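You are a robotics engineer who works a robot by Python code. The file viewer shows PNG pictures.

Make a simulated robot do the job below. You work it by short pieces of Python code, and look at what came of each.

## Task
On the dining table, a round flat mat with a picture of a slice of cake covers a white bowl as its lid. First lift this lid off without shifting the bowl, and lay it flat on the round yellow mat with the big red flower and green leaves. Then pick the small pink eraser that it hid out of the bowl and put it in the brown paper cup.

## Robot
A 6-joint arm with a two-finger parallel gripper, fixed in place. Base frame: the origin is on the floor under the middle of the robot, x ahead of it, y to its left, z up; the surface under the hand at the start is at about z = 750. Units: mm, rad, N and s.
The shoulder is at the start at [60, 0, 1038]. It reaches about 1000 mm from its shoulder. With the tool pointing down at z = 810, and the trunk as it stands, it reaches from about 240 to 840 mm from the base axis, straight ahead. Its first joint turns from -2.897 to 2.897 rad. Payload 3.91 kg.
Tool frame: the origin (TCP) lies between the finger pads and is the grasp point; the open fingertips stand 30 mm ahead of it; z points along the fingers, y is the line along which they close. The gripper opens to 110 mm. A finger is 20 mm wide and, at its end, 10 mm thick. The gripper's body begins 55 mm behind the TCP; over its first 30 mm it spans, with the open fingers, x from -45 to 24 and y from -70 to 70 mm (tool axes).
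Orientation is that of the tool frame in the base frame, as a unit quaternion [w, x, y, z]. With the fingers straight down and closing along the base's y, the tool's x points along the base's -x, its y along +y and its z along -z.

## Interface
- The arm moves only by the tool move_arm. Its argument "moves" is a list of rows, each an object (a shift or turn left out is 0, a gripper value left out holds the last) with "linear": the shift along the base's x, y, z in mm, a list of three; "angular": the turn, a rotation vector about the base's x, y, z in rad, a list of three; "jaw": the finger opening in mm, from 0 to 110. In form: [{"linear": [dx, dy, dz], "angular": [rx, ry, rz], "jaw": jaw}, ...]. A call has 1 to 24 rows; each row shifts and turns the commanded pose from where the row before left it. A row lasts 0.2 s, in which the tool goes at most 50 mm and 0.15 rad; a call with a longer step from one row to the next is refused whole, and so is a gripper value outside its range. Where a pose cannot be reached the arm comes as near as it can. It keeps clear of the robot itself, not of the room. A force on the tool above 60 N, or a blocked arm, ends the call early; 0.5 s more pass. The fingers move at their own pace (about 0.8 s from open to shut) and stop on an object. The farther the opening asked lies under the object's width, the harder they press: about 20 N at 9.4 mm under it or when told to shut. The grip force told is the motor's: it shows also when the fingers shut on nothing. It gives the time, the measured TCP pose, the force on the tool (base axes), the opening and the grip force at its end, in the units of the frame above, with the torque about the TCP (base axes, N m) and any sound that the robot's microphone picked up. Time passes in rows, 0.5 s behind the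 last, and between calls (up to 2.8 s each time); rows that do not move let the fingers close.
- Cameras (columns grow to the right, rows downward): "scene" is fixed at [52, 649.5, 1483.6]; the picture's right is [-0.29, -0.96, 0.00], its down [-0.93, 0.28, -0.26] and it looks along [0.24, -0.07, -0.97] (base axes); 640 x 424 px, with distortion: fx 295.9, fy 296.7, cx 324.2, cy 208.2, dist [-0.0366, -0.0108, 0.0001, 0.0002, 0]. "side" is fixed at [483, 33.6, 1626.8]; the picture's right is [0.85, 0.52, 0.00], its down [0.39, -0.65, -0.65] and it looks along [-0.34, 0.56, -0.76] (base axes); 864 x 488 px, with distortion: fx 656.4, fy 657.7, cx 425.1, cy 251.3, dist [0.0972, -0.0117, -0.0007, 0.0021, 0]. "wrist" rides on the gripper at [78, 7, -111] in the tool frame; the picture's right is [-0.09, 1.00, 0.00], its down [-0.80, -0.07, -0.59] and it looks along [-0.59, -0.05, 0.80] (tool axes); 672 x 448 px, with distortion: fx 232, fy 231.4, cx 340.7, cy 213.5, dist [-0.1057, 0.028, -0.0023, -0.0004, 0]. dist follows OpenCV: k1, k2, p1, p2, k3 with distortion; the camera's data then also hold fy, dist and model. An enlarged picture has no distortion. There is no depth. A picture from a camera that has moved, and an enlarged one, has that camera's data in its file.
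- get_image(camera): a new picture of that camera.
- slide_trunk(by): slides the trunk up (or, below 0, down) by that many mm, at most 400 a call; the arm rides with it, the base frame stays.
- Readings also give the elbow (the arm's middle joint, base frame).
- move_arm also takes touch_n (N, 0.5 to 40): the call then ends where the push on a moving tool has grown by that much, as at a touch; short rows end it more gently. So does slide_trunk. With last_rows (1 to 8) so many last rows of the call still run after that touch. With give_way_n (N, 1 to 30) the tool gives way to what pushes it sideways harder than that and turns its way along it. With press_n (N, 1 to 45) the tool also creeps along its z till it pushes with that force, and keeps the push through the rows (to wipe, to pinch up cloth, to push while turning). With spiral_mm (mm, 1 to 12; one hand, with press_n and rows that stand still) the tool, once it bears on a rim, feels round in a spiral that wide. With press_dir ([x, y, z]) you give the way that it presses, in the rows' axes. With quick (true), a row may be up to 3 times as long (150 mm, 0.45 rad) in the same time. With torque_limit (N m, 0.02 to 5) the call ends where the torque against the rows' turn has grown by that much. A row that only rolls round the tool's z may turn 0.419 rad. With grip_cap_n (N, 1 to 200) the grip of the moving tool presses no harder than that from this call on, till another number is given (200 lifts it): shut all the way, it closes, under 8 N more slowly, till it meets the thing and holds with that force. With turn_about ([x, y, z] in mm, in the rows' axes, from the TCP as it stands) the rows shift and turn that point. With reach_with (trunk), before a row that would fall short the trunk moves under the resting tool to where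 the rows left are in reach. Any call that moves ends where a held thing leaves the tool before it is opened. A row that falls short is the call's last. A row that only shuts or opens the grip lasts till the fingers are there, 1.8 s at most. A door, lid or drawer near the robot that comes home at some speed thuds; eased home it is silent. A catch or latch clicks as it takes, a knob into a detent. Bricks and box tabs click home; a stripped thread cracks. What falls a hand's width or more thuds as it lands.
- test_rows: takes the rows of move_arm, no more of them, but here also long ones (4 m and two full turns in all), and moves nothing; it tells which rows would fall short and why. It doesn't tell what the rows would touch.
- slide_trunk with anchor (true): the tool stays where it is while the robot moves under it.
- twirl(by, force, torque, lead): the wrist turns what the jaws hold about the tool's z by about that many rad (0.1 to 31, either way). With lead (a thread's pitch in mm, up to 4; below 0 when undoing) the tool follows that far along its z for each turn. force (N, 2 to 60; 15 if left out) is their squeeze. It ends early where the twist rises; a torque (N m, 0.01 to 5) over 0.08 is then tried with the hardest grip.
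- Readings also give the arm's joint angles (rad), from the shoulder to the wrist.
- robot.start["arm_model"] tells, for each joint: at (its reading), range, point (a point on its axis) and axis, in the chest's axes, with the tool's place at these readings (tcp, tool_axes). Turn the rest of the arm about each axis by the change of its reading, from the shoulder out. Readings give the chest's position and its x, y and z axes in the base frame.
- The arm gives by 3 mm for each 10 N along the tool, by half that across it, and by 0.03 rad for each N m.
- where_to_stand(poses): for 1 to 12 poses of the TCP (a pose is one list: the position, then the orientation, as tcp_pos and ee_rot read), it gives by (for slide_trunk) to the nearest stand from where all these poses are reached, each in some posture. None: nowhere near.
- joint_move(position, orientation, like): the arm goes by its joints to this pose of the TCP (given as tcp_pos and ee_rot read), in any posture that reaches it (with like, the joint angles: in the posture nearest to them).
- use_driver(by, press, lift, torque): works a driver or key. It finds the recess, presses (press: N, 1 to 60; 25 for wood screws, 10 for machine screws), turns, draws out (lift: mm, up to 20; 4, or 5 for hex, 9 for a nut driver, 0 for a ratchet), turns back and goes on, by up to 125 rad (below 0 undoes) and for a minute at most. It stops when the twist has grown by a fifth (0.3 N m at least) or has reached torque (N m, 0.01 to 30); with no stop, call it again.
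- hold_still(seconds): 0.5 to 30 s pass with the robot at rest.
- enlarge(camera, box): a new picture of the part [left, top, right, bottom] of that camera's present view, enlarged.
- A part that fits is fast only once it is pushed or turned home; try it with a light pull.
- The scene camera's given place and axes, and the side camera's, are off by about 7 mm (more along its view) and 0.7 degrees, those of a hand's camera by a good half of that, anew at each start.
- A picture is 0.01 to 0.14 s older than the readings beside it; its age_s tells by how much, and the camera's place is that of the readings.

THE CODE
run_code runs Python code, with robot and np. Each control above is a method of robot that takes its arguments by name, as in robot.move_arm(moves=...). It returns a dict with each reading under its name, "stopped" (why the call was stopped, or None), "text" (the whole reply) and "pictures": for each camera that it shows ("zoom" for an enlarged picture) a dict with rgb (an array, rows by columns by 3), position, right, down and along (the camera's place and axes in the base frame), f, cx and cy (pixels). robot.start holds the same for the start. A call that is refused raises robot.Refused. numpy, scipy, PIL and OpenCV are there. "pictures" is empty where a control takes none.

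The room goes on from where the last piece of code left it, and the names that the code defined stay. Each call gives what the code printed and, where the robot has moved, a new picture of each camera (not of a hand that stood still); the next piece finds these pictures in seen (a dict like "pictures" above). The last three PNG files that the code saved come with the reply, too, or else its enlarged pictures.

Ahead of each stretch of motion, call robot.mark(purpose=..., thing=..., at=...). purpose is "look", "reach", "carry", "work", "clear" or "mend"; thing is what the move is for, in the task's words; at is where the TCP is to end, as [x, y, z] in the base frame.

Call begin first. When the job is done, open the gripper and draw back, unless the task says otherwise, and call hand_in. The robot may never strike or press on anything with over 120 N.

Request:
begin()

```text
The code runs in /workdir/runs/start0.
t: 0.0
tcp_pos: [51.0, 356.3, 1054.6]
ee_rot: [0.0, 0.0, 1.0, -0.001]
contact_force: [-0.1, 0.2, -0.1]
torque: [0.01, 0.03, 0.01]
opening: 109.9
finger_force: 0.0
joint angles: [-1.778, 0.232, 0.0, 1.808, 0.0, 1.1, 1.778]
elbow: [49.8, 47.5, 1470.6]
trunk travel left (down, up): [-453.0, 87.0]
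chest position: [0.6, 1.1, 1038.5]
chest axes: [[1.0, 0.0, 0.0006], [0.0, 1.0, -0.0009], [-0.0006, 0.0009, 1.0]]
at 0 s; pictures: scene, wrist, side
```

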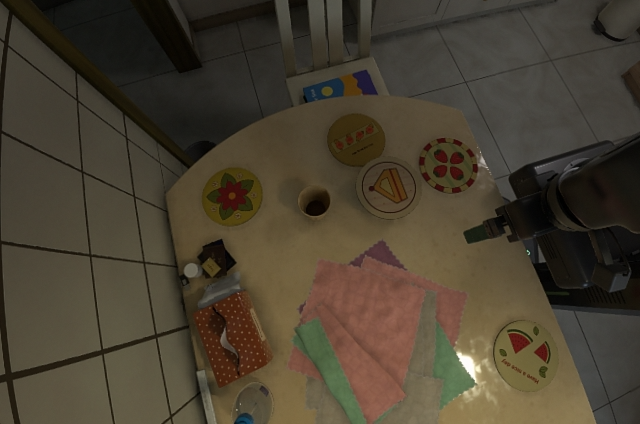

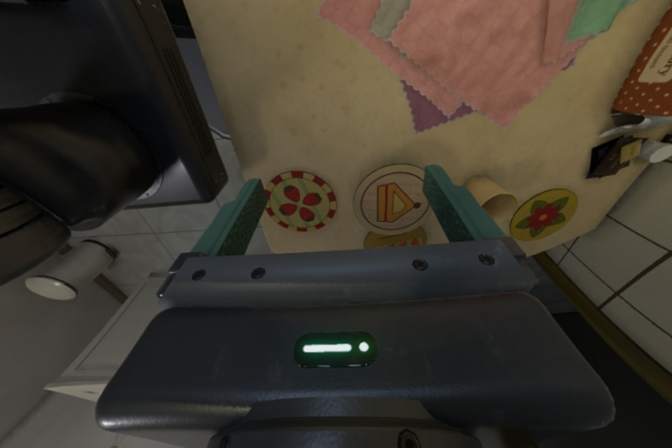

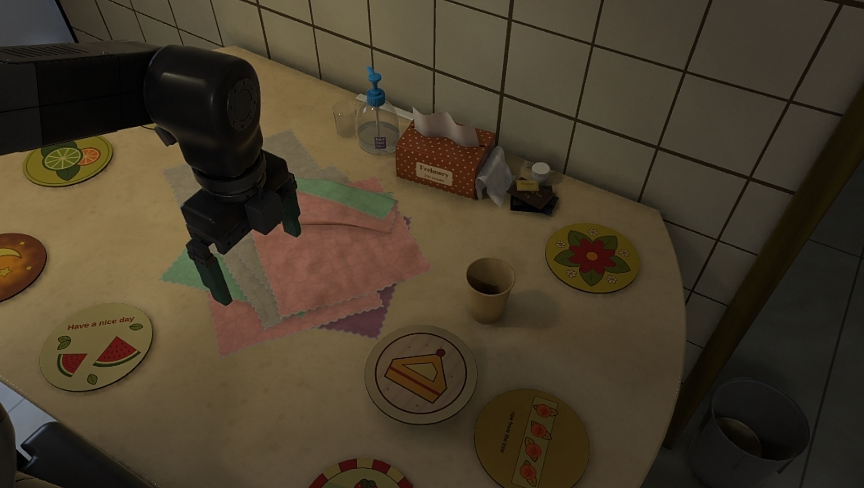

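```python
import json
from PIL import Image
s=robot.start
for k,v in s.items():
    if k not in('pictures',): print(k, v)
for k,p in s['pictures'].items():
    print(k,{a:b for a,b in p.items() if a!='rgb'})
z1=robot.enlarge(camera='side',box=[345,305,505,440])
z2=robot.enlarge(camera='scene',box=[340,140,440,235])
z3=robot.enlarge(camera='wrist',box=[335,145,455,255])
for z in (z1,z2,z3):
    print(z['text'])
    for k,p in z['pictures'].items():
        print(k,p['rgb'].shape,{a:b for a,b in p.items() if a!='rgb'})
```

```text
stopped None
text t: 0.0
tcp_pos: [51.0, 356.3, 1054.6]
ee_rot: [0.0, 0.0, 1.0, -0.001]
contact_force: [-0.1, 0.2, -0.1]
torque: [0.01, 0.03, 0.01]
opening: 109.9
finger_force: 0.0
joint angles: [-1.778, 0.232, 0.0, 1.808, 0.0, 1.1, 1.778]
elbow: [49.8, 47.5, 1470.6]
trunk travel left (down, up): [-453.0, 87.0]
chest position: [0.6, 1.1, 1038.5]
chest axes: [[1.0, 0.0, 0.0006], [0.0, 1.0, -0.0009], [-0.0006, 0.0009, 1.0]]
t 0.0
tcp_pos [51.0, 356.3, 1054.6]
ee_rot [0.0, 0.0, 1.0, -0.001]
contact_force [-0.1, 0.2, -0.1]
torque [0.01, 0.03, 0.01]
opening 109.9
finger_force 0.0
joint angles [-1.778, 0.232, 0.0, 1.808, 0.0, 1.1, 1.778]
elbow [49.8, 47.5, 1470.6]
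trunk travel left (down, up) [-453.0, 87.0]
chest position [0.6, 1.1, 1038.5]
chest axes [[1.0, 0.0, 0.0006], [0.0, 1.0, -0.0009], [-0.0006, 0.0009, 1.0]]
arm_model {'at': [-1.77797, 0.23283, 0.0, 1.80868, 0.0, 1.10008, 1.77779], 'range': [[-2.86234, 2.86234], [-1.46608, 2.05949], [0.0, 0.0], [0.03491, 2.6529], [-2.86234, 2.86234], [-2.00713, 2.00713], [-3.00197, 3.00197]], 'point': [[60.5, -0.8, -179.9], [60.6, -1.0, 0.1], [54.6, 28.0, 125.6], [50.5, 48.1, 430.1], [34.0, 126.5, 333.4], [52.8, 353.5, 222.6], [52.7, 353.6, 152.6]], 'axis': [[-0.0006, 0.0009, -1.0], [-0.9786, -0.2057, 0.0004], [0.0, 0.0, 0.0], [-0.9786, -0.2057, 0.0004], [-0.1836, 0.8727, -0.4525], [-0.9786, -0.2057, 0.0004], [-0.0006, 0.001, -1.0]], 'slides': [False, False, False, False, False, False, False], 'tcp': [52.6, 353.7, 17.6], 'tool_axes': [[-1.0, -0.0001, 0.0006], [-0.0001, 1.0, 0.001], [-0.0006, 0.001, -1.0]]}
scene {'position': array([  52. ,  649.5, 1483.6]), 'right': array([-0.2866, -0.9581,  0.    ]), 'down': array([-0.9264,  0.2771, -0.2551]), 'along': array([ 0.2444, -0.0731, -0.9669]), 'f': 295.9, 'cx': 324.2, 'cy': 208.2, 'fy': 296.7, 'dist': array([-0.0366, -0.0108,  0.0001,  0.0002,  0.    ]), 'model': 'radial', 'age_s': 0.092}
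wrist {'position': array([ -26.5,  362.3, 1166.7]), 'right': array([ 0.088 ,  0.9961, -0.0015]), 'down': array([ 0.7999, -0.0697,  0.5961]), 'along': array([ 0.5937, -0.0537, -0.8029]), 'f': 232.0, 'cx': 340.7, 'cy': 213.5, 'fy': 231.4, 'dist': array([-0.1057,  0.028 , -0.0023, -0.0004,  0.    ]), 'model': 'radial', 'age_s': 0.087}
side {'position': array([ 483. ,   33.6, 1626.8]), 'right': array([0.8534, 0.5213, 0.    ]), 'down': array([ 0.3949, -0.6465, -0.6528]), 'along': array([-0.3403,  0.5571, -0.7575]), 'f': 656.4, 'cx': 425.1, 'cy': 251.3, 'fy': 657.7, 'dist': array([ 0.0972, -0.0117, -0.0007,  0.0021,  0.    ]), 'model': 'radial', 'age_s': 0.088}
3.64 times; it has an f, cx and cy of its own
zoom (486, 864, 3) {'position': array([ 483. ,   33.6, 1626.8]), 'right': array([0.8534, 0.5213, 0.    ]), 'down': array([ 0.3949, -0.6465, -0.6528]), 'along': array([-0.3403,  0.5571, -0.7575]), 'f': 2390.6, 'cx': 432.5, 'cy': -194.7, 'age_s': 0.088}
4.43 times; it has an f, cx and cy of its own
zoom (422, 640, 3) {'position': array([  52. ,  649.5, 1483.6]), 'right': array([-0.2866, -0.9581,  0.    ]), 'down': array([-0.9264,  0.2771, -0.2551]), 'along': array([ 0.2444, -0.0731, -0.9669]), 'f': 1309.5, 'cx': 26.7, 'cy': 303.2, 'age_s': 0.092}
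3.93 times; it has an f, cx and cy of its own
zoom (448, 672, 3) {'position': array([ -26.5,  362.3, 1166.7]), 'right': array([ 0.088 ,  0.9961, -0.0015]), 'down': array([ 0.7999, -0.0697,  0.5961]), 'along': array([ 0.5937, -0.0537, -0.8029]), 'f': 912.6, 'cx': 114.5, 'cy': 278.4, 'age_s': 0.087}
at 0 s; pictures: 002_zoom.png, 003_zoom.png, 004_zoom.png
```

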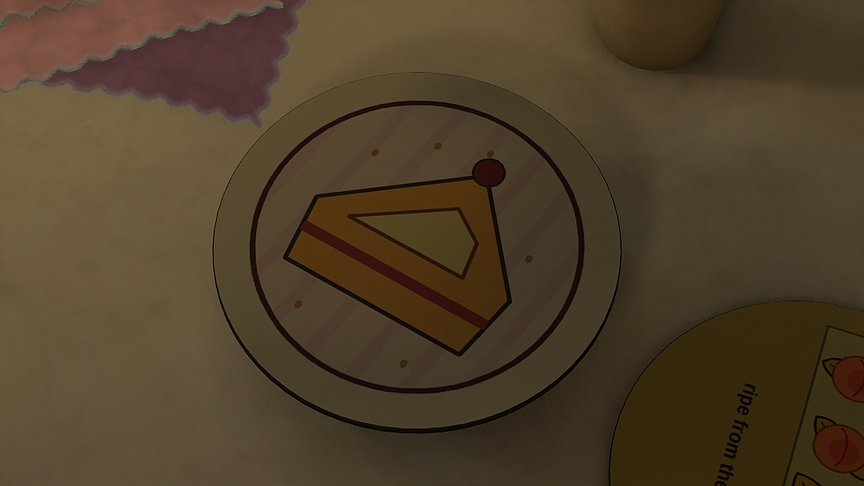

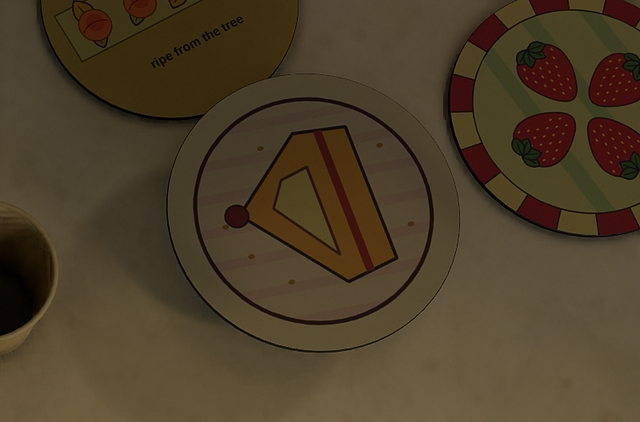

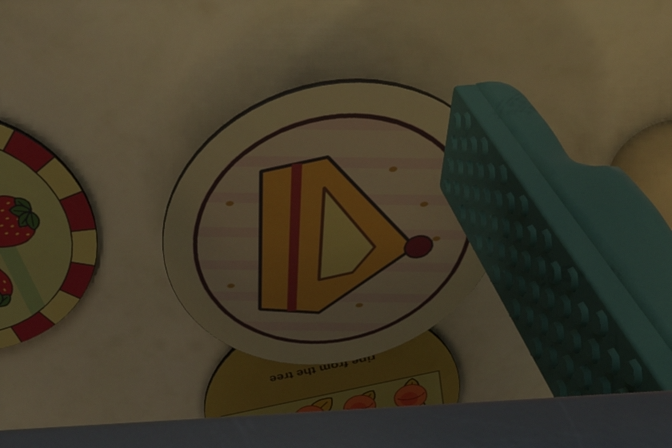

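```python
import cv2
from scipy.spatial.transform import Rotation as Rot
from scipy.optimize import least_squares
def ray(p,uv):
    K=np.array([[p['f'],0,p['cx']],[0,p.get('fy',p['f']),p['cy']],[0,0,1]])
    d=np.array(p.get('dist',np.zeros(5)),float)
    n=cv2.undistortPointsIter(np.array([[uv]],float),K,d,None,None,(3,100,1e-9))[0,0]
    v=n[0]*np.array(p['right'])+n[1]*np.array(p['down'])+np.array(p['along'])
    return np.array(p['position'],float),v/np.linalg.norm(v)
def onz(p,uv,z):
    o,v=ray(p,uv); return o+v*(z-o[2])/v[2]
def tri(obs):
    A=np.zeros((3,3));b=np.zeros(3);R=[]
    for p,uv in obs:
        o,v=ray(p,uv);M=np.eye(3)-np.outer(v,v);A+=M;b+=M@o;R.append((o,M))
    x=np.linalg.solve(A,b)
    return x.round(1),[round(float(np.linalg.norm(M@(x-o))),1) for o,M in R]
def proj(p,X):
    X=np.atleast_2d(X)-np.array(p['position'])
    c=np.stack([X@np.array(p['right']),X@np.array(p['down']),X@np.array(p['along'])],1)
    K=np.array([[p['f'],0,p['cx']],[0,p.get('fy',p['f']),p['cy']],[0,0,1]])
    d=np.array(p.get('dist',np.zeros(5)),float)
    return cv2.projectPoints(c,np.zeros(3),np.zeros(3),K,d)[0][:,0]
Zs,Zc,Zw=[z['pictures']['zoom'] for z in (z1,z2,z3)]
print('cherry',tri([(Zs,(489,172)),(Zc,(237,216)),(Zw,(419,246))]))
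print('c1',tri([(Zs,(285,258)),(Zc,(397,258)),(Zw,(260,171))]))
print('c2',tri([(Zs,(459,354)),(Zc,(346,126)),(Zw,(259,309))]))
print('c3',tri([(Zs,(510,301)),(Zc,(293,133)),(Zw,(318,312))]))
print('c4',tri([(Zs,(317,196)),(Zc,(350,281)),(Zw,(329,156))]))
def bright(p,name,g=0.55):
    a=p['rgb'].astype(float)/255
    a=np.clip(a/np.percentile(a,99.7),0,1)**0.8
    Image.fromarray((a*255).astype('uint8')).save(name)
Fs=robot.enlarge(camera='side',box=[455,205,655,330])['pictures']['zoom']
Fc=robot.enlarge(camera='scene',box=[195,155,340,240])['pictures']['zoom']
Fw=robot.enlarge(camera='wrist',box=[460,165,590,250])['pictures']['zoom']
bright(Fs,'a.png');bright(Fc,'b.png');bright(Fw,'c.png')
```

```text
cherry (array([234.2, 480.3, 811.2]), [2.0, 4.7, 5.1])
c1 (array([186.9, 405.6, 811. ]), [1.6, 4.5, 4.7])
c2 (array([265.9, 405.6, 811.1]), [1.3, 4.5, 4.6])
c3 (array([270.7, 435. , 810.8]), [1.6, 4.6, 4.7])
c4 (array([181.9, 435.1, 811.8]), [2.1, 5.1, 5.6])
at 0 s; pictures: a.png, b.png, c.png
```

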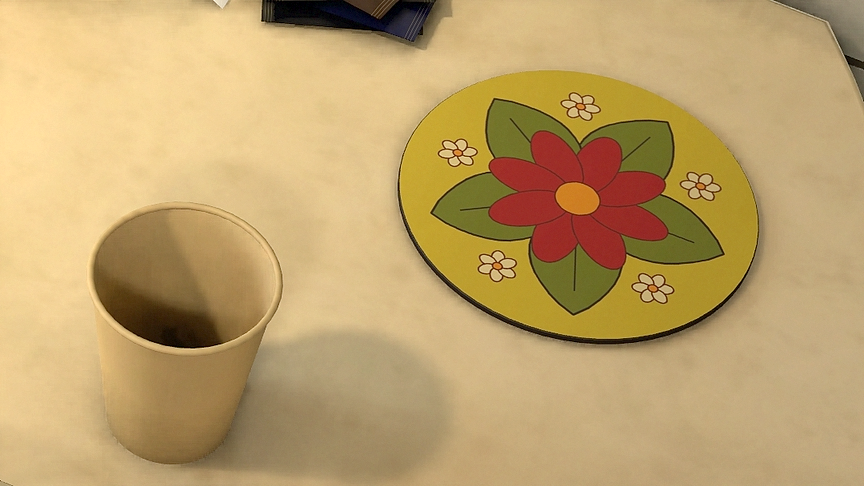

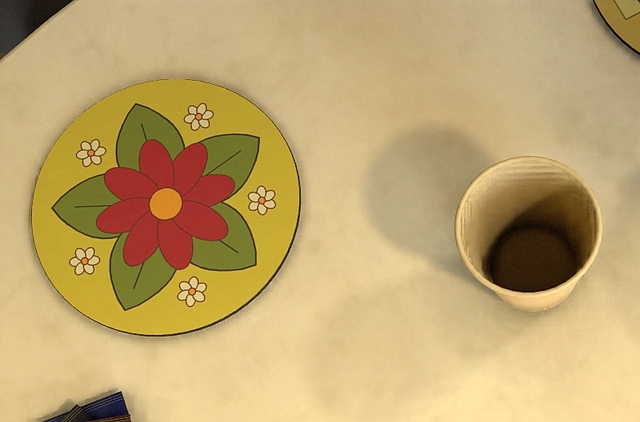

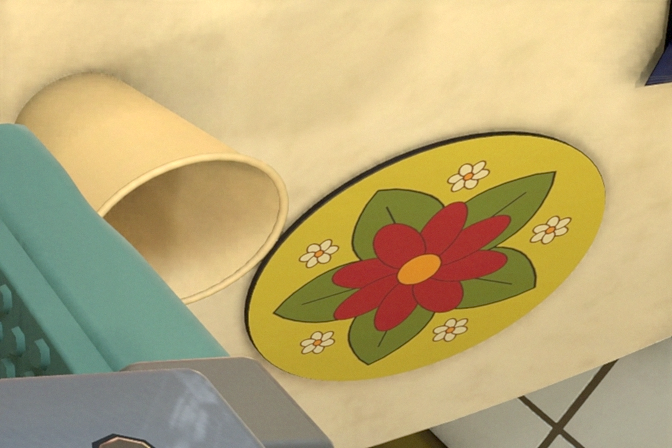

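```python
fs=[(577,198),(581,106),(701,186),(653,289),(497,266),(458,152)]
fc=[(166,203),(199,116),(262,200),(192,292),(85,261),(91,153)]
fw=[(419,269),(468,176),(550,230),(450,330),(317,342),(319,253)]
for p,l in((Fs,fs),(Fc,fc),(Fw,fw)):
    print([onz(p,u,754)[:2].round().tolist() for u in l])
def circ(p,pts,z):
    P=np.array([onz(p,u,z)[:2] for u in pts])
    r=least_squares(lambda c:np.hypot(*(P-c[:2]).T)-c[2],[*P.mean(0),50])
    return r.x.round(1),np.abs(r.fun).max().round(1)
print('lid',circ(Zs,[(213,250),(417,72),(621,250),(417,429)],811),circ(Zc,[(167,205),(305,73),(460,213),(325,351)],811),circ(Zw,[(163,240),(355,82),(320,364)],811))
print('mat',circ(Fs,[(400,180),(552,70),(759,222),(610,339)],754),circ(Fc,[(32,210),(175,79),(299,195),(160,334)],754))
for z in (830,840,850,860):
    print('cup',z,circ(Fs,[(88,272),(180,202),(283,285),(190,354)],z),circ(Fc,[(455,225),(528,156),(602,225),(530,296)],z),circ(Fw,[(100,212),(215,154),(288,205),(190,301)],z))
a=robot.enlarge(camera='side',box=[20,290,180,400])['pictures']['zoom']
b=robot.enlarge(camera='scene',box=[475,310,580,400])['pictures']['zoom']
bright(a,'a.png');bright(b,'b.png')
Ms,Mc=a,b
```

```text
[[343.0, 817.0], [323.0, 870.0], [388.0, 853.0], [391.0, 786.0], [328.0, 762.0], [286.0, 815.0]]
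[[337.0, 813.0], [385.0, 783.0], [323.0, 759.0], [280.0, 810.0], [316.0, 866.0], [380.0, 849.0]]
[[334.0, 822.0], [277.0, 819.0], [314.0, 875.0], [378.0, 858.0], [381.0, 790.0], [319.0, 766.0]]
lid (array([228. , 439.5,  79.2]), np.float64(0.1)) (array([228.6, 434.6,  79.3]), np.float64(0.0)) (array([222.2, 442.1,  79.1]), np.float64(0.0))
mat (array([343.4, 817. ,  78.9]), np.float64(0.2)) (array([337. , 813.3,  78.5]), np.float64(0.1))
cup 830 (array([237.6, 629.3,  38.7]), np.float64(0.0)) (array([241. , 616.2,  38.5]), np.float64(0.2)) (array([241.2, 632.5,  39.1]), np.float64(0.2))
cup 840 (array([240.7, 621.8,  38.2]), np.float64(0.0)) (array([238.1, 616.7,  37.9]), np.float64(0.2)) (array([233.2, 624.5,  37.9]), np.float64(0.2))
cup 850 (array([243.8, 614.3,  37.7]), np.float64(0.0)) (array([235.2, 617.2,  37.3]), np.float64(0.2)) (array([225.3, 616.5,  36.8]), np.float64(0.2))
cup 860 (array([246.9, 606.8,  37.2]), np.float64(0.0)) (array([232.3, 617.7,  36.7]), np.float64(0.2)) (array([217.3, 608.5,  35.6]), np.float64(0.2))
at 0 s; pictures: a.png, b.png
```

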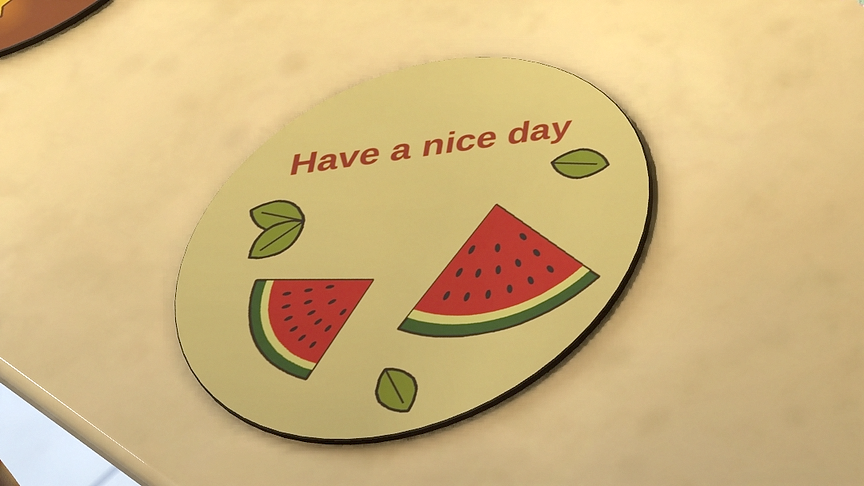

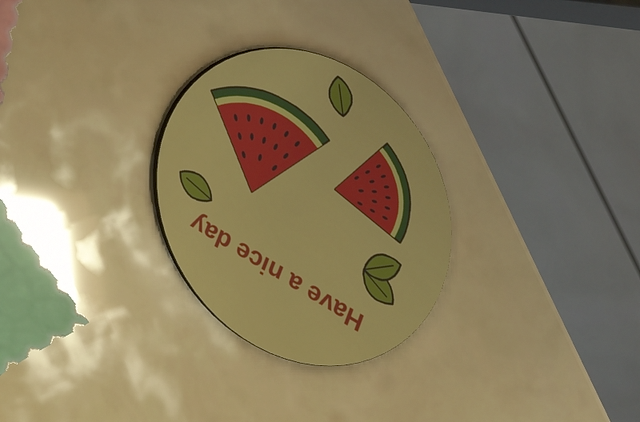

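```python
Gs=robot.enlarge(camera='side',box=[150,130,330,315])['pictures']['zoom']
Gc=robot.enlarge(camera='scene',box=[455,180,575,260])['pictures']['zoom']
def bright(p,name,g=0.8):
    a=p['rgb'].astype(float)/255
    a=np.clip(a/np.percentile(a,99.7),0,1)**g
    Image.fromarray((a*255).astype('uint8')).save(name)
bright(Gs,'a.png',0.5);bright(Gc,'b.png',0.5)
W0=robot.get_image(camera='wrist')['pictures']['wrist']
bright(W0,'c.png',0.6)
Image.open('c.png').resize((1344,896),Image.LANCZOS).save('c.png')
```

```text
at 0 s; pictures: a.png, b.png, c.png
```

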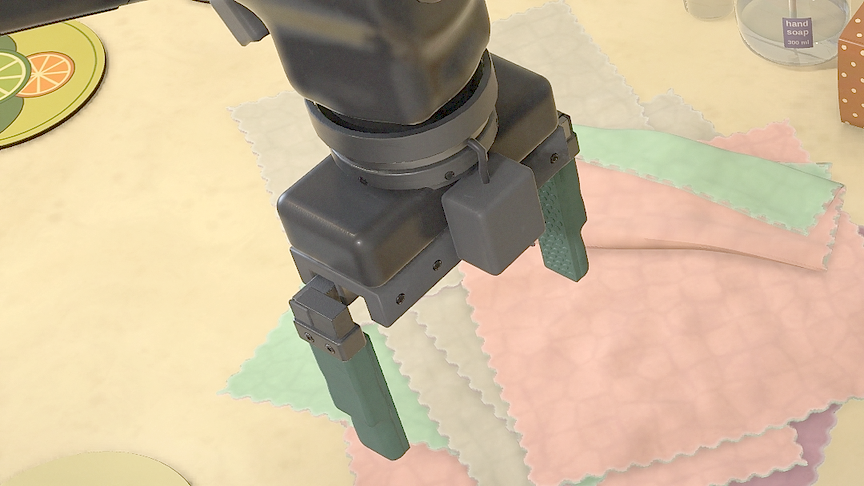

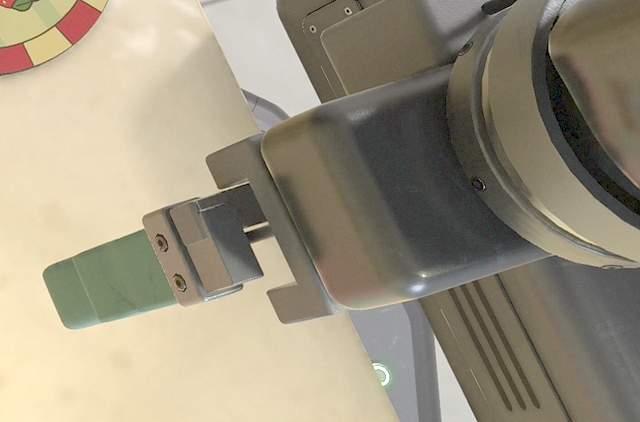

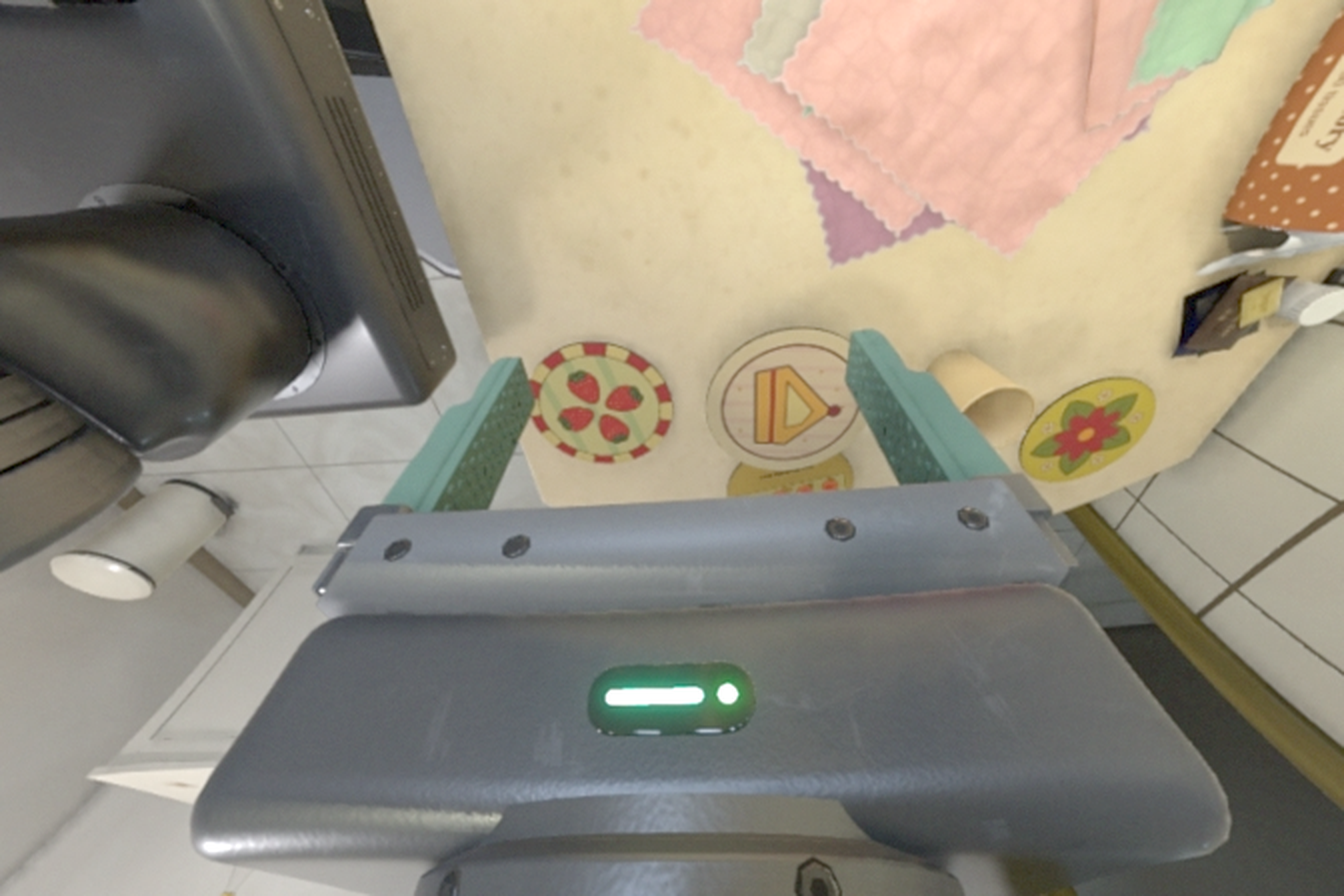

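```python
def Rq(q): return Rot.from_quat([q[1],q[2],q[3],q[0]])
def qR(R):
    x=R.as_quat(); return [float(x[3]),float(x[0]),float(x[1]),float(x[2])]
P0=np.array(s['tcp_pos']);R0=Rq(s['ee_rot'])
def tool_hit(p,uv,P,R,ax,val):
    o,v=ray(p,uv);o=R.inv().apply(o-P);v=R.inv().apply(v)
    return (o+v*(val-o[ax])/v[ax]).round(1)
for uv in[(195,835),(1228,820),(330,617),(1060,585),(320,595),(1070,562),(380,515),(1003,477)]:
    print(uv,tool_hit(W0,(uv[0]/2,uv[1]/2),P0,R0,0,24))
for uv in[(521,359),(852,331),(498,361),(876,332),(450,405),(925,372)]:
    print(uv,tool_hit(W0,(uv[0]/2,uv[1]/2),P0,R0,0,10))
am=s['arm_model']
CH=np.array(s['chest position']);CA=np.array(s['chest axes']).T
q0=np.array(am['at']);rng=np.array(am['range'])
def fk(q,dz=0,full=False):
    R=np.eye(3);t=np.zeros(3);pts=[]
    for i in range(7):
        p=np.array(am['point'][i]);pts.append(CH+[0,0,dz]+CA@(R@p+t))
        ax=np.array(am['axis'][i])
        if np.linalg.norm(ax)<.5: continue
        Ri=Rot.from_rotvec(ax/np.linalg.norm(ax)*(q[i]-q0[i])).as_matrix()
        t=t+R@(p-Ri@p);R=R@Ri
    P=CH+[0,0,dz]+CA@(R@np.array(am['tcp'])+t);M=CA@R@np.array(am['tool_axes']).T
    return (P,Rot.from_matrix(M),np.array(pts)) if full else (P,Rot.from_matrix(M))
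idx=[0,1,3,4,5,6]
def ik(P,R,qs,dz=0):
    def f(x):
        q=np.zeros(7);q[idx]=x;p,r=fk(q,dz)
        return np.r_[p-P,200*(r*R.inv()).as_rotvec()]
    r=least_squares(f,np.array(qs)[idx]);q=np.zeros(7);q[idx]=r.x
    return q,np.abs(r.fun).max()
def ori(az,th,side):
    a,t=np.radians([az,th])
    z=np.array([np.cos(a)*np.cos(t),np.sin(a)*np.cos(t),-np.sin(t)])
    y=side*np.array([np.cos(a)*np.sin(t),np.sin(a)*np.sin(t),np.cos(t)])
    return Rot.from_matrix(np.stack([np.cross(y,z),y,z],1))
from scipy.spatial.transform import Slerp
def track(Pa,Ra,Pb,Rb,q,n=12,dz=0):
    sl=Slerp([0,1],Rot.concatenate([Ra,Rb]));out=[]
    for u in np.linspace(0,1,n+1)[1:]:
        q,e=ik(Pa+(Pb-Pa)*u,sl(u),q,dz);out.append(q)
    return np.array(out),e
L=np.array([226,439,809.]);Fm=np.array([339,817,756.])
for az in(0,15,30,45,60,75):
  for side in(1,-1):
    R=ori(az,8,side);P=L-95*R.apply([0,0,1]);P[2]=812
    Q,e=track(P0,R0,P,R,q0)
    print(az,side,Q[-1].round(2),round(e,1),'rot',round(np.degrees((R*R0.inv()).magnitude())),'ok',((Q>=rng[:,0]-1e-6)&(Q<=rng[:,1]+1e-6)).all(),fk(Q[-1],0,True)[2][[3,5]].round().tolist())
```

```text
(195, 835) [  24.   -47.7 -103. ]
(1228, 820) [  24.    48.8 -103.3]
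(330, 617) [ 24.  -48.9 -79.3]
(1060, 585) [ 24.  50. -80.]
(320, 595) [ 24.  -52.9 -75.6]
(1070, 562) [ 24.   53.5 -76.8]
(380, 515) [ 24.  -51.6 -59.4]
(1003, 477) [ 24.   53.4 -59.8]
(521, 359) [ 10.  -53.6  23.5]
(852, 331) [10.  55.3 24.7]
(498, 361) [ 10.  -61.7  23.5]
(876, 332) [10.  62.5 22.8]
(450, 405) [ 10.  -68.1  -2. ]
(925, 372) [10.  67.3 -3.5]
0 1 [-1.91  1.31  0.    1.71 -1.21  1.47  4.6 ] 0.0 rot 116 ok False [[-74.0, 380.0, 1197.0], [-71.0, 439.0, 841.0]]
0 -1 [-1.91  1.31  0.    1.71 -1.21  1.47  1.46] 0.0 rot 115 ok True [[-74.0, 380.0, 1197.0], [-71.0, 439.0, 841.0]]
15 1 [-1.91  1.3   0.    1.93 -1.51  1.42  4.81] 0.0 rot 107 ok False [[-71.0, 379.0, 1200.0], [-61.0, 362.0, 841.0]]
15 -1 [-1.91  1.3   0.    1.93 -1.51  1.42  1.67] 0.0 rot 125 ok True [[-71.0, 379.0, 1200.0], [-61.0, 362.0, 841.0]]
30 1 [-1.81  1.34  0.    2.13 -1.88  1.53  5.02] 0.0 rot 98 ok False [[-37.0, 395.0, 1186.0], [-31.0, 291.0, 841.0]]
30 -1 [-1.81  1.34  0.    2.13 -1.88  1.53  1.88] 0.0 rot 136 ok True [[-37.0, 395.0, 1186.0], [-31.0, 291.0, 841.0]]
45 1 [-1.57  1.44  0.    2.26 -2.33  1.82  5.1 ] 0.0 rot 92 ok False [[60.0, 419.0, 1146.0], [16.0, 229.0, 841.0]]
45 -1 [-1.57  1.44  0.    2.26 -2.33  1.82  1.96] 0.0 rot 146 ok True [[60.0, 419.0, 1146.0], [16.0, 229.0, 841.0]]
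60 1 [-1.12  1.56  0.    2.26 -3.06  2.1   4.76] 0.0 rot 87 ok False [[249.0, 386.0, 1095.0], [77.0, 182.0, 841.0]]
60 -1 [-1.12  1.56  0.    2.26 -3.06  2.1   1.62] 0.0 rot 157 ok False [[249.0, 386.0, 1095.0], [77.0, 182.0, 841.0]]
75 1 [-0.74  1.54  0.    2.15  2.54  1.89 -1.87] 0.0 rot 83 ok True [[379.0, 287.0, 1103.0], [149.0, 152.0, 841.0]]
75 -1 [-0.74  1.54  0.    2.15 -3.74  1.89  1.27] 0.0 rot 169 ok False [[379.0, 287.0, 1103.0], [149.0, 152.0, 841.0]]
at 0 s; pictures: none, as the robot has not moved
```

```python
def corr(p,d,T=None):
    # d: 3 shift (mm) + 3 rotvec (rad); in the tool frame if T is given
    t=np.array(d[:3]);r=np.array(d[3:])
    if T is not None: t=T.apply(t);r=T.apply(r)
    R=Rot.from_rotvec(r);q=dict(p)
    q['position']=np.array(p['position'])+t
    for k in('right','down','along'): q[k]=R.apply(np.array(p[k]))
    return q
OBS=[]
def add(name,cam,p,uv,T=None): OBS.append((name,cam,{k:v for k,v in p.items() if k!='rgb'},np.array(uv,float),T))
for n,a,b,c in[('Lch',(489,172),(237,216),(419,246)),('L1',(285,258),(397,258),(260,171)),('L2',(459,354),(346,126),(259,309)),('L3',(510,301),(293,133),(318,312)),('L4',(317,196),(350,281),(329,156))]:
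    add(n,'side',Zs,a);add(n,'scene',Zc,b);add(n,'wrist',Zw,c,R0)
for i,(a,b,c) in enumerate([(0,0,0),(1,4,2),(2,5,3),(3,1,4),(4,2,5),(5,3,1)]):
    add('MF%d'%i,'side',Fs,fs[a]);add('MF%d'%i,'scene',Fc,fc[b]);add('MF%d'%i,'wrist',Fw,fw[c],R0)
for i,(a,b) in enumerate([((497,205),(252,192)),((599,276),(211,89)),((398,328),(329,141)),((373,279),(335,189)),((307,379),(387,143)),((256,280),(401,242))]):
    add('MW%d'%i,'side',Ms,a);add('MW%d'%i,'scene',Mc,b)
FIX=[('side',Gs,(395,461),P0+R0.apply([-9,-64,29]),None,5),('side',Gs,(409,447),P0+R0.apply([-9,-55,29]),None,5),('side',Gs,(578,281),P0+R0.apply([-9,55,29]),None,5),
 ('scene',Gc,(43,270),P0+R0.apply([-9,64,29]),None,4),('scene',Gc,(68,329),P0+R0.apply([9,64,29]),None,4),
 ('wrist',W0,(521/2,359/2),P0+R0.apply([9,-55,29]),R0,2),('wrist',W0,(852/2,331/2),P0+R0.apply([9,55,29]),R0,2)]
def BA():
    names=sorted({o[0] for o in OBS});cams=['scene','side','wrist']
    X0=[tri([(o[2],o[3]) for o in OBS if o[0]==n])[0] for n in names]
    def un(x): return {c:x[6*i:6*i+6]*[1,1,1,.001,.001,.001] for i,c in enumerate(cams)},x[18],x[19],dict(zip(names,x[20:].reshape(-1,3)))
    def f(x):
        D,zm,zl,X=un(x);r=[]
        for c in cams:
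            k=.55 if c=='wrist' else 1
            r+=list(D[c][:3]/(5*k))+list(D[c][3:]/(0.008*k))
        for n,c,p,uv,T in OBS: r+=list((proj(corr(p,D[c],T),X[n])[0]-uv)/1.2)
        for c,p,uv,Xk,T,sg in FIX: r+=list((proj(corr(p,D[c],T),Xk)[0]-uv)/sg)
        for n in names:
            if n[0]=='M': r.append((X[n][2]-zm)/.2)
            if n[0]=='L': r.append((X[n][2]-zl)/.2)
        r.append((zm-754)/4)
        return np.array(r)
    r=least_squares(f,np.r_[np.zeros(18),754,811,np.ravel(X0)])
    D,zm,zl,X=un(r.x);C=np.linalg.inv(r.jac.T@r.jac)
    print('cost',r.cost,'zm',zm,'zl',zl,np.sqrt(np.diag(C))[12:23].round(1))
    for c in cams: print(c,D[c][:3].round(1),np.degrees(D[c][3:]).round(2))
    return D,zm,zl,X
D,zm,zl,X=BA()
cs=lambda p:corr(p,D['side']);cc=lambda p:corr(p,D['scene']);cw=lambda p,T:corr(p,D['wrist'],T)
print('lid',circ(cs(Zs),[(213,250),(417,72),(621,250),(417,429)],zl),circ(cc(Zc),[(167,205),(305,73),(460,213),(325,351)],zl),circ(cw(Zw,R0),[(163,240),(355,82),(320,364)],zl))
print('mat',circ(cs(Fs),[(400,180),(552,70),(759,222),(610,339)],zm),circ(cc(Fc),[(32,210),(175,79),(299,195),(160,334)],zm))
for z in (835,840,845):
    print('cup',z,circ(cs(Fs),[(88,272),(180,202),(283,285),(190,354)],z),circ(cc(Fc),[(455,225),(528,156),(602,225),(530,296)],z),circ(cw(Fw,R0),[(100,212),(215,154),(288,205),(190,301)],z))
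S0=cs(s['pictures']['side'])
for n,uv in dict(purple=(379,337),pink1=(221,356),pink2=(429,268),green=(161,280),boxR=(474,198),boxL=(397,176),bag=(500,206),tea=(511,210),tea2=(553,215)).items(): print(n,onz(S0,uv,751).round())
print('thick',np.linalg.norm(proj(cs(Zs),onz(cs(Zs),(417,429),zl)-[0,0,4])-[417,429]))
e=robot.enlarge(camera='side',box=[400,410,440,432])['pictures']['zoom'];print(e['f']);bright(e,'a.png')
```

```text
cost 7.5754058005032485 zm 752.935006763254 zl 811.5826441183843 [1.1 0.9 1.5 2.6 3.1 3.2 2.2 1.7 1.1 1.  1.7]
scene [-2.   2.9  2.7] [ 0.38  0.35 -0.44]
side [-4.4  2.2 -3.6] [0.11 0.11 0.31]
wrist [ 0.3 -0.7  1.7] [ 0.08 -0.06 -0.04]
lid (array([220.7, 440.5,  79. ]), np.float64(0.1)) (array([220.7, 440.8,  79.1]), np.float64(0.0)) (array([220.7, 440.6,  78.6]), np.float64(0.0))
mat (array([333.1, 819.6,  79. ]), np.float64(0.1)) (array([333. , 819.7,  78.8]), np.float64(0.1))
cup 835 (array([230.6, 626.5,  38.4]), np.float64(0.0)) (array([233.6, 622.2,  38.2]), np.float64(0.2)) (array([235.6, 626.1,  38.3]), np.float64(0.1))
cup 840 (array([232.1, 622.8,  38.1]), np.float64(0.0)) (array([232.2, 622.4,  37.9]), np.float64(0.2)) (array([231.6, 622.1,  37.7]), np.float64(0.1))
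cup 845 (array([233.7, 619. ,  37.9]), np.float64(0.0)) (array([230.8, 622.6,  37.6]), np.float64(0.2)) (array([227.7, 618.1,  37.1]), np.float64(0.1))
purple [113. 488. 751.]
pink1 [-74. 334. 751.]
pink2 [106. 650. 751.]
green [-262.  392.  751.]
boxR [ 89. 840. 751.]
boxL [-68. 814. 751.]
bag [141. 847. 751.]
tea [163. 848. 751.]
tea2 [234. 877. 751.]
thick 4.913848128207822
10279.8
at 0 s; pictures: a.png
```

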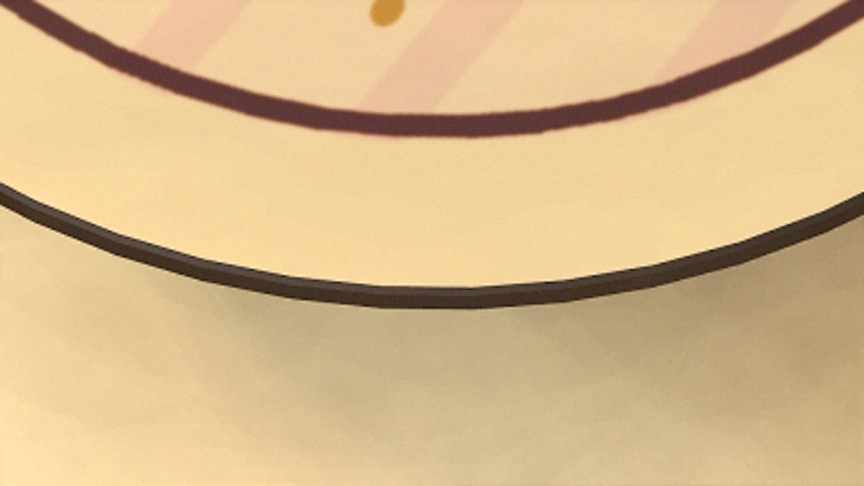

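```python
from scipy.interpolate import CubicSpline
L=np.array([220.7,440.6,810.]);Fm=np.array([333,819.6,753.5]);Cup=np.array([232,622.5,840.])
AZ=15;u=np.array([np.cos(np.radians(AZ)),np.sin(np.radians(AZ)),0]);Zv=np.array([0,0,1.])
def ease(n,a=.25):
    t=(np.arange(n)+.5)/n;v=np.minimum(1,np.minimum(t,1-t)/a);return np.cumsum(v)/v.sum()
def bez(C,ss):
    from math import comb
    C=np.array(C,float);k=len(C)-1;t=np.linspace(0,1,400)[:,None]
    B=sum(comb(k,i)*t**i*(1-t)**(k-i)*C[i] for i in range(k+1))
    l=np.r_[0,np.cumsum(np.linalg.norm(np.diff(B,axis=0),axis=1))];l/=max(l[-1],1e-9)
    return np.stack([np.interp(ss,l,B[:,j]) for j in range(3)],1)
def torows(P,R,poses,jaws=None):
    rows=[]
    for i,(p,r) in enumerate(poses):
        d={'linear':[float(x) for x in p-P],'angular':[float(x) for x in (r*R.inv()).as_rotvec()]}
        if jaws is not None and jaws[i] is not None: d['jaw']=float(jaws[i])
        rows.append(d);P,R=p,r
    return rows
def path(C,Ra,Rb,n,rs=(0,1)):
    ss=ease(n);sl=Slerp([0,1],Rot.concatenate([Ra,Rb]))
    return list(zip(bez(C,ss),sl(np.clip((ss-rs[0])/(rs[1]-rs[0]),0,1))))
def info(rows): return round(max(np.linalg.norm(r['linear']) for r in rows),1),round(max(np.linalg.norm(r['angular']) for r in rows),3)
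def joints(poses,q,dz=0):
    Q=[]
    for p,r in poses: q,e=ik(p,r,q,dz);Q.append(q)
    return np.array(Q)
TH=5;Rg=ori(AZ,TH,-1)
Ppre=L-139*u+Zv*199*np.tan(np.radians(TH))
po=path([P0,Ppre-50*u+Zv*70,Ppre-30*u+Zv*5,Ppre],R0,Rg,22,(0,.95))
rows1=torows(P0,R0,po,list(np.interp(np.arange(22),[0,13],[105,42])))
print(Ppre,info(rows1));Q=joints(po,q0);print(Q[::2].round(2))
print(robot.test_rows(moves=rows1)['text'])
for th,h in((20,59),(40,25)):
    R=ori(AZ,th,-1);P=Fm-92*u+Zv*h
    Q2,e=track(Ppre,Rg,P,R,Q[-1]);print(Q2[-1].round(2),e,fk(Q2[-1],0,True)[2][[3,4,5]].round().tolist())
```

```text
[ 86.43631015 404.62415273 827.41024404] (np.float64(14.8), np.float64(0.141))
[[-1.79  0.24  0.    1.8  -0.01  1.1   1.78]
 [-1.82  0.29  0.    1.8  -0.06  1.12  1.77]
 [-1.87  0.38  0.    1.79 -0.17  1.16  1.75]
 [-1.94  0.51  0.    1.79 -0.32  1.21  1.71]
 [-2.01  0.64  0.    1.79 -0.47  1.25  1.68]
 [-2.06  0.78  0.    1.8  -0.62  1.28  1.66]
 [-2.1   0.91  0.    1.82 -0.78  1.32  1.64]
 [-2.13  1.05  0.    1.85 -0.95  1.36  1.62]
 [-2.13  1.19  0.    1.88 -1.15  1.41  1.62]
 [-2.1   1.28  0.    1.91 -1.31  1.47  1.62]
 [-2.07  1.29  0.    1.91 -1.34  1.47  1.63]]
every row is in reach
[-1.59  1.64  0.    0.49 -1.38  1.19  0.48] 2.2737367544323206e-13 [[52.0, 432.0, 1060.0], [51.0, 504.0, 957.0], [58.0, 746.0, 883.0]]
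[-1.58  1.62  0.    0.43 -0.99  1.09  0.23] 3.410605131648481e-13 [[59.0, 432.0, 1069.0], [58.0, 512.0, 973.0], [92.0, 755.0, 910.0]]
at 0 s; pictures: scene, wrist, side
```

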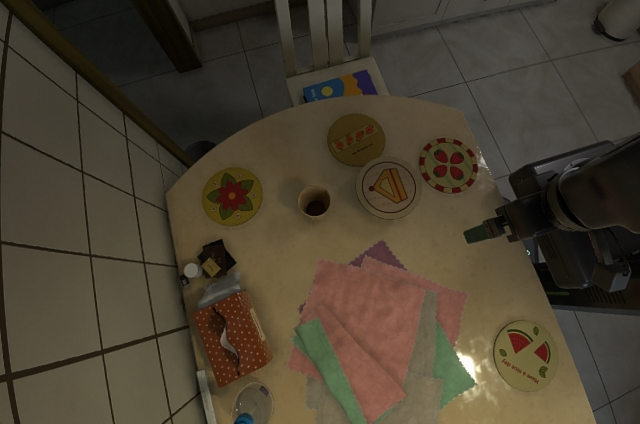

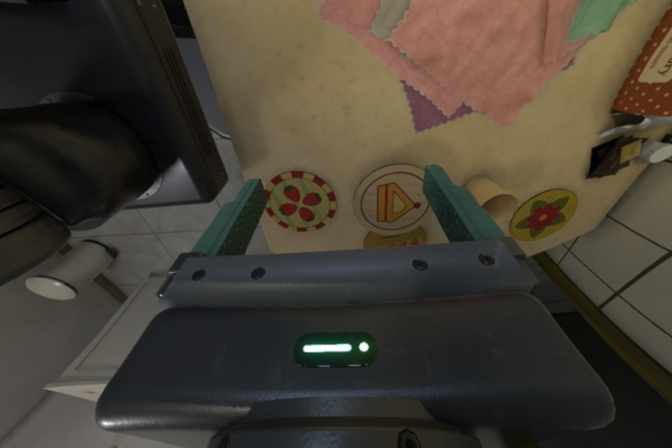

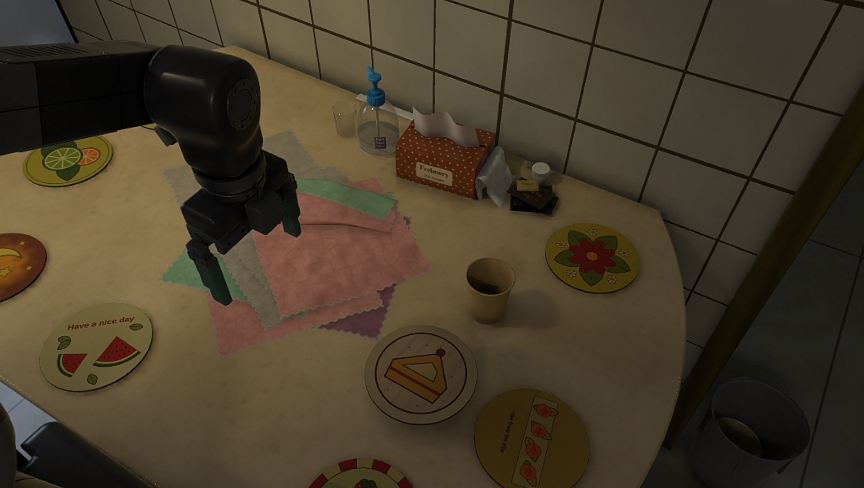

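```python
robot.mark(purpose='reach',thing='round mat with the slice of cake (lid)',at=[float(x) for x in Ppre])
r=robot.move_arm(moves=rows1);print(r['text'])
P1=np.array(r['tcp_pos']);R1=Rq(r['ee_rot'])
W1=robot.get_image(camera='wrist')['pictures']['wrist']
print(proj(cw(W1,R1),[L,L-79*u,L+79*u]))
E1=robot.enlarge(camera='wrist',box=[250,20,450,210])['pictures']['zoom'];bright(E1,'a.png')
```

```text
t: 5.5
tcp_pos: [88.5, 403.6, 829.2]
ee_rot: [-0.538, 0.584, -0.449, 0.409]
contact_force: [-0.6, 0.1, 0.3]
torque: [0.0, 0.04, -0.01]
opening: 42.3
finger_force: 0.1
joint angles: [-2.058, 1.286, 0.0, 1.925, -1.356, 1.468, 1.646]
elbow: [-125.8, 352.3, 1208.3]
joints allow a turn about the tool's z of: [1.222, -4.538]
trunk travel left (down, up): [-453.0, 87.0]
chest position: [-1.3, 1.6, 1037.6]
chest axes: [[1.0, 0.0, 0.0013], [0.0, 1.0, -0.0018], [-0.0013, 0.0018, 1.0]]
[[347.18266699 135.16072744]
 [357.85955299 165.84804086]
 [340.92141542 117.33278975]]
at 6 s; pictures: scene, wrist, side, a.png
```

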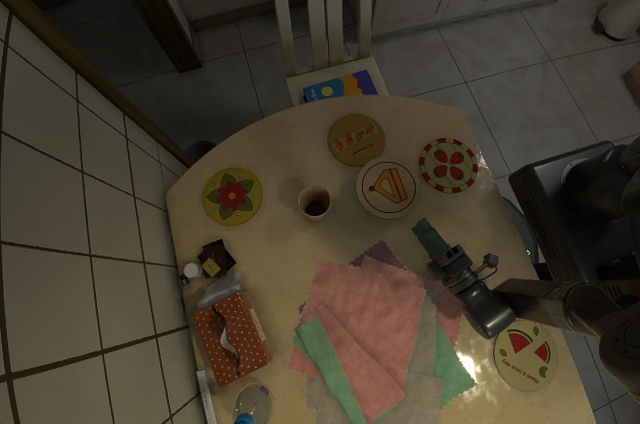

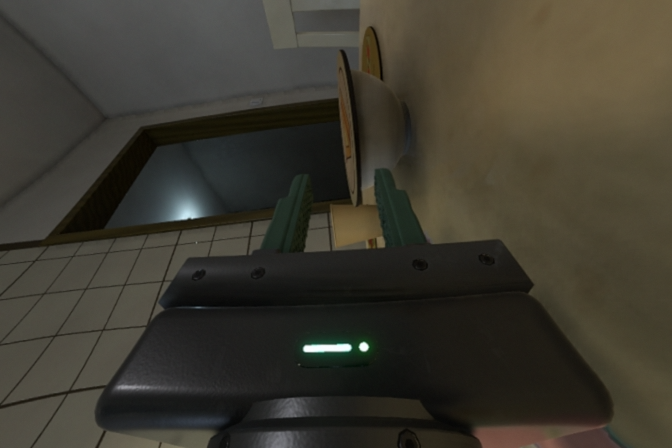

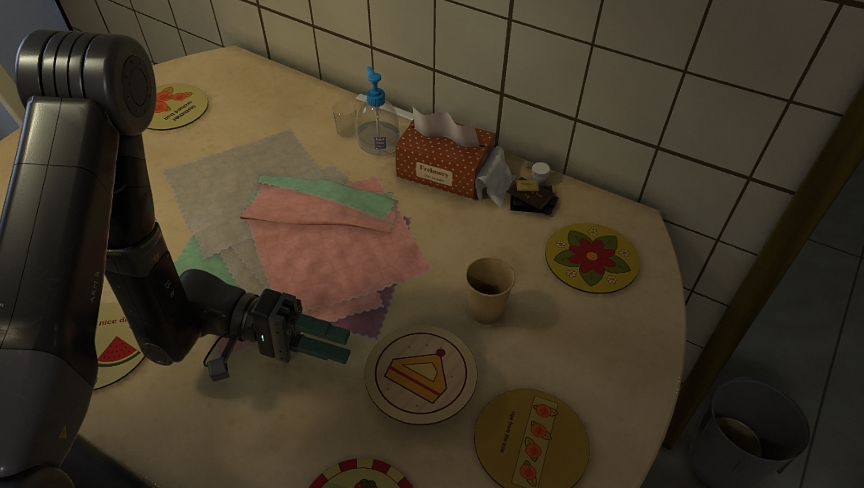

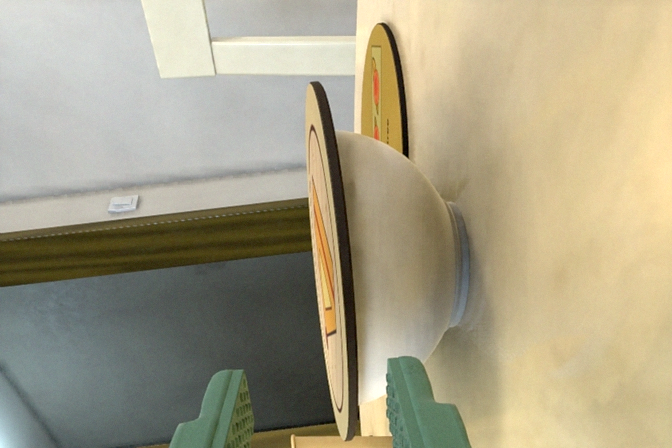

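```python
def ring(c,r,n=120):
    a=np.linspace(0,2*np.pi,n);return np.array(c)+r*np.stack([np.cos(a),np.sin(a),0*a],1)
def over(p,name,sets,g=.8,k=2):
    a=p['rgb'].astype(float)/255;a=(np.clip(a/np.percentile(a,99.7),0,1)**g*255).astype('uint8')
    a=cv2.resize(a,None,fx=k,fy=k,interpolation=cv2.INTER_CUBIC)
    for X_,col in sets:
        for q in proj(p,X_): cv2.circle(a,(int(round((q[0]+.5)*k-.5)),int(round((q[1]+.5)*k-.5))),1,col,-1)
    Image.fromarray(a).save(name)
def fing(P,R,w):
    pts=[]
    for sg in(1,-1):
        for t in np.linspace(0,1,12):
            pts+=[[-10+20*t,sg*w/2,30],[10,sg*(w/2+10*t),30],[-10,sg*(w/2+10*t),30],[-10+20*t,sg*(w/2+10),30],[10,sg*w/2,30-40*t],[-10,sg*w/2,30-40*t]]
    return P+R.apply(pts)
e=cw(E1,R1)
over(e,'a.png',[(ring([220.7,440.6,811.6],79),(255,0,0)),(ring([220.7,440.6,807.6],79),(0,255,0)),(ring([220.7,440.6,807.6],60),(0,0,255)),(ring([220.7,440.6,750],28),(255,0,255)),(fing(P1,R1,42.3),(255,255,0))])
G1=robot.enlarge(camera='side',box=[270,295,410,385])['pictures']['zoom']
over(cs(G1),'b.png',[(fing(P1,R1,42.3),(255,255,0))],k=1)
G2=robot.enlarge(camera='scene',box=[380,195,470,265])['pictures']['zoom']
over(cc(G2),'c.png',[(fing(P1,R1,42.3),(255,255,0))],k=1)
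for uv in[(336,130),(360,134),(359,404),(385,395),(449,201),(458,326),(315,81),(347,441)]:
    o,v=ray(e,uv);t=((L-o)[:2]@v[:2])/(v[:2]@v[:2]);x=o+t*v;print(uv,np.linalg.norm((x-L)[:2]).round(1),x.round(1))
```

```text
(336, 130) 62.7 [241.2 381.4 801.2]
(360, 134) 60.3 [241.  383.8 791. ]
(359, 404) 60.6 [176.8 482.4 801.4]
(385, 395) 57.7 [179.4 480.8 787.7]
(449, 201) 30.0 [234.  413.7 749.9]
(458, 326) 27.9 [203.1 462.3 746.7]
(315, 81) 80.0 [241.6 363.4 809. ]
(347, 441) 78.1 [160.5 490.4 810. ]
at 6 s; pictures: a.png, b.png, c.png
```

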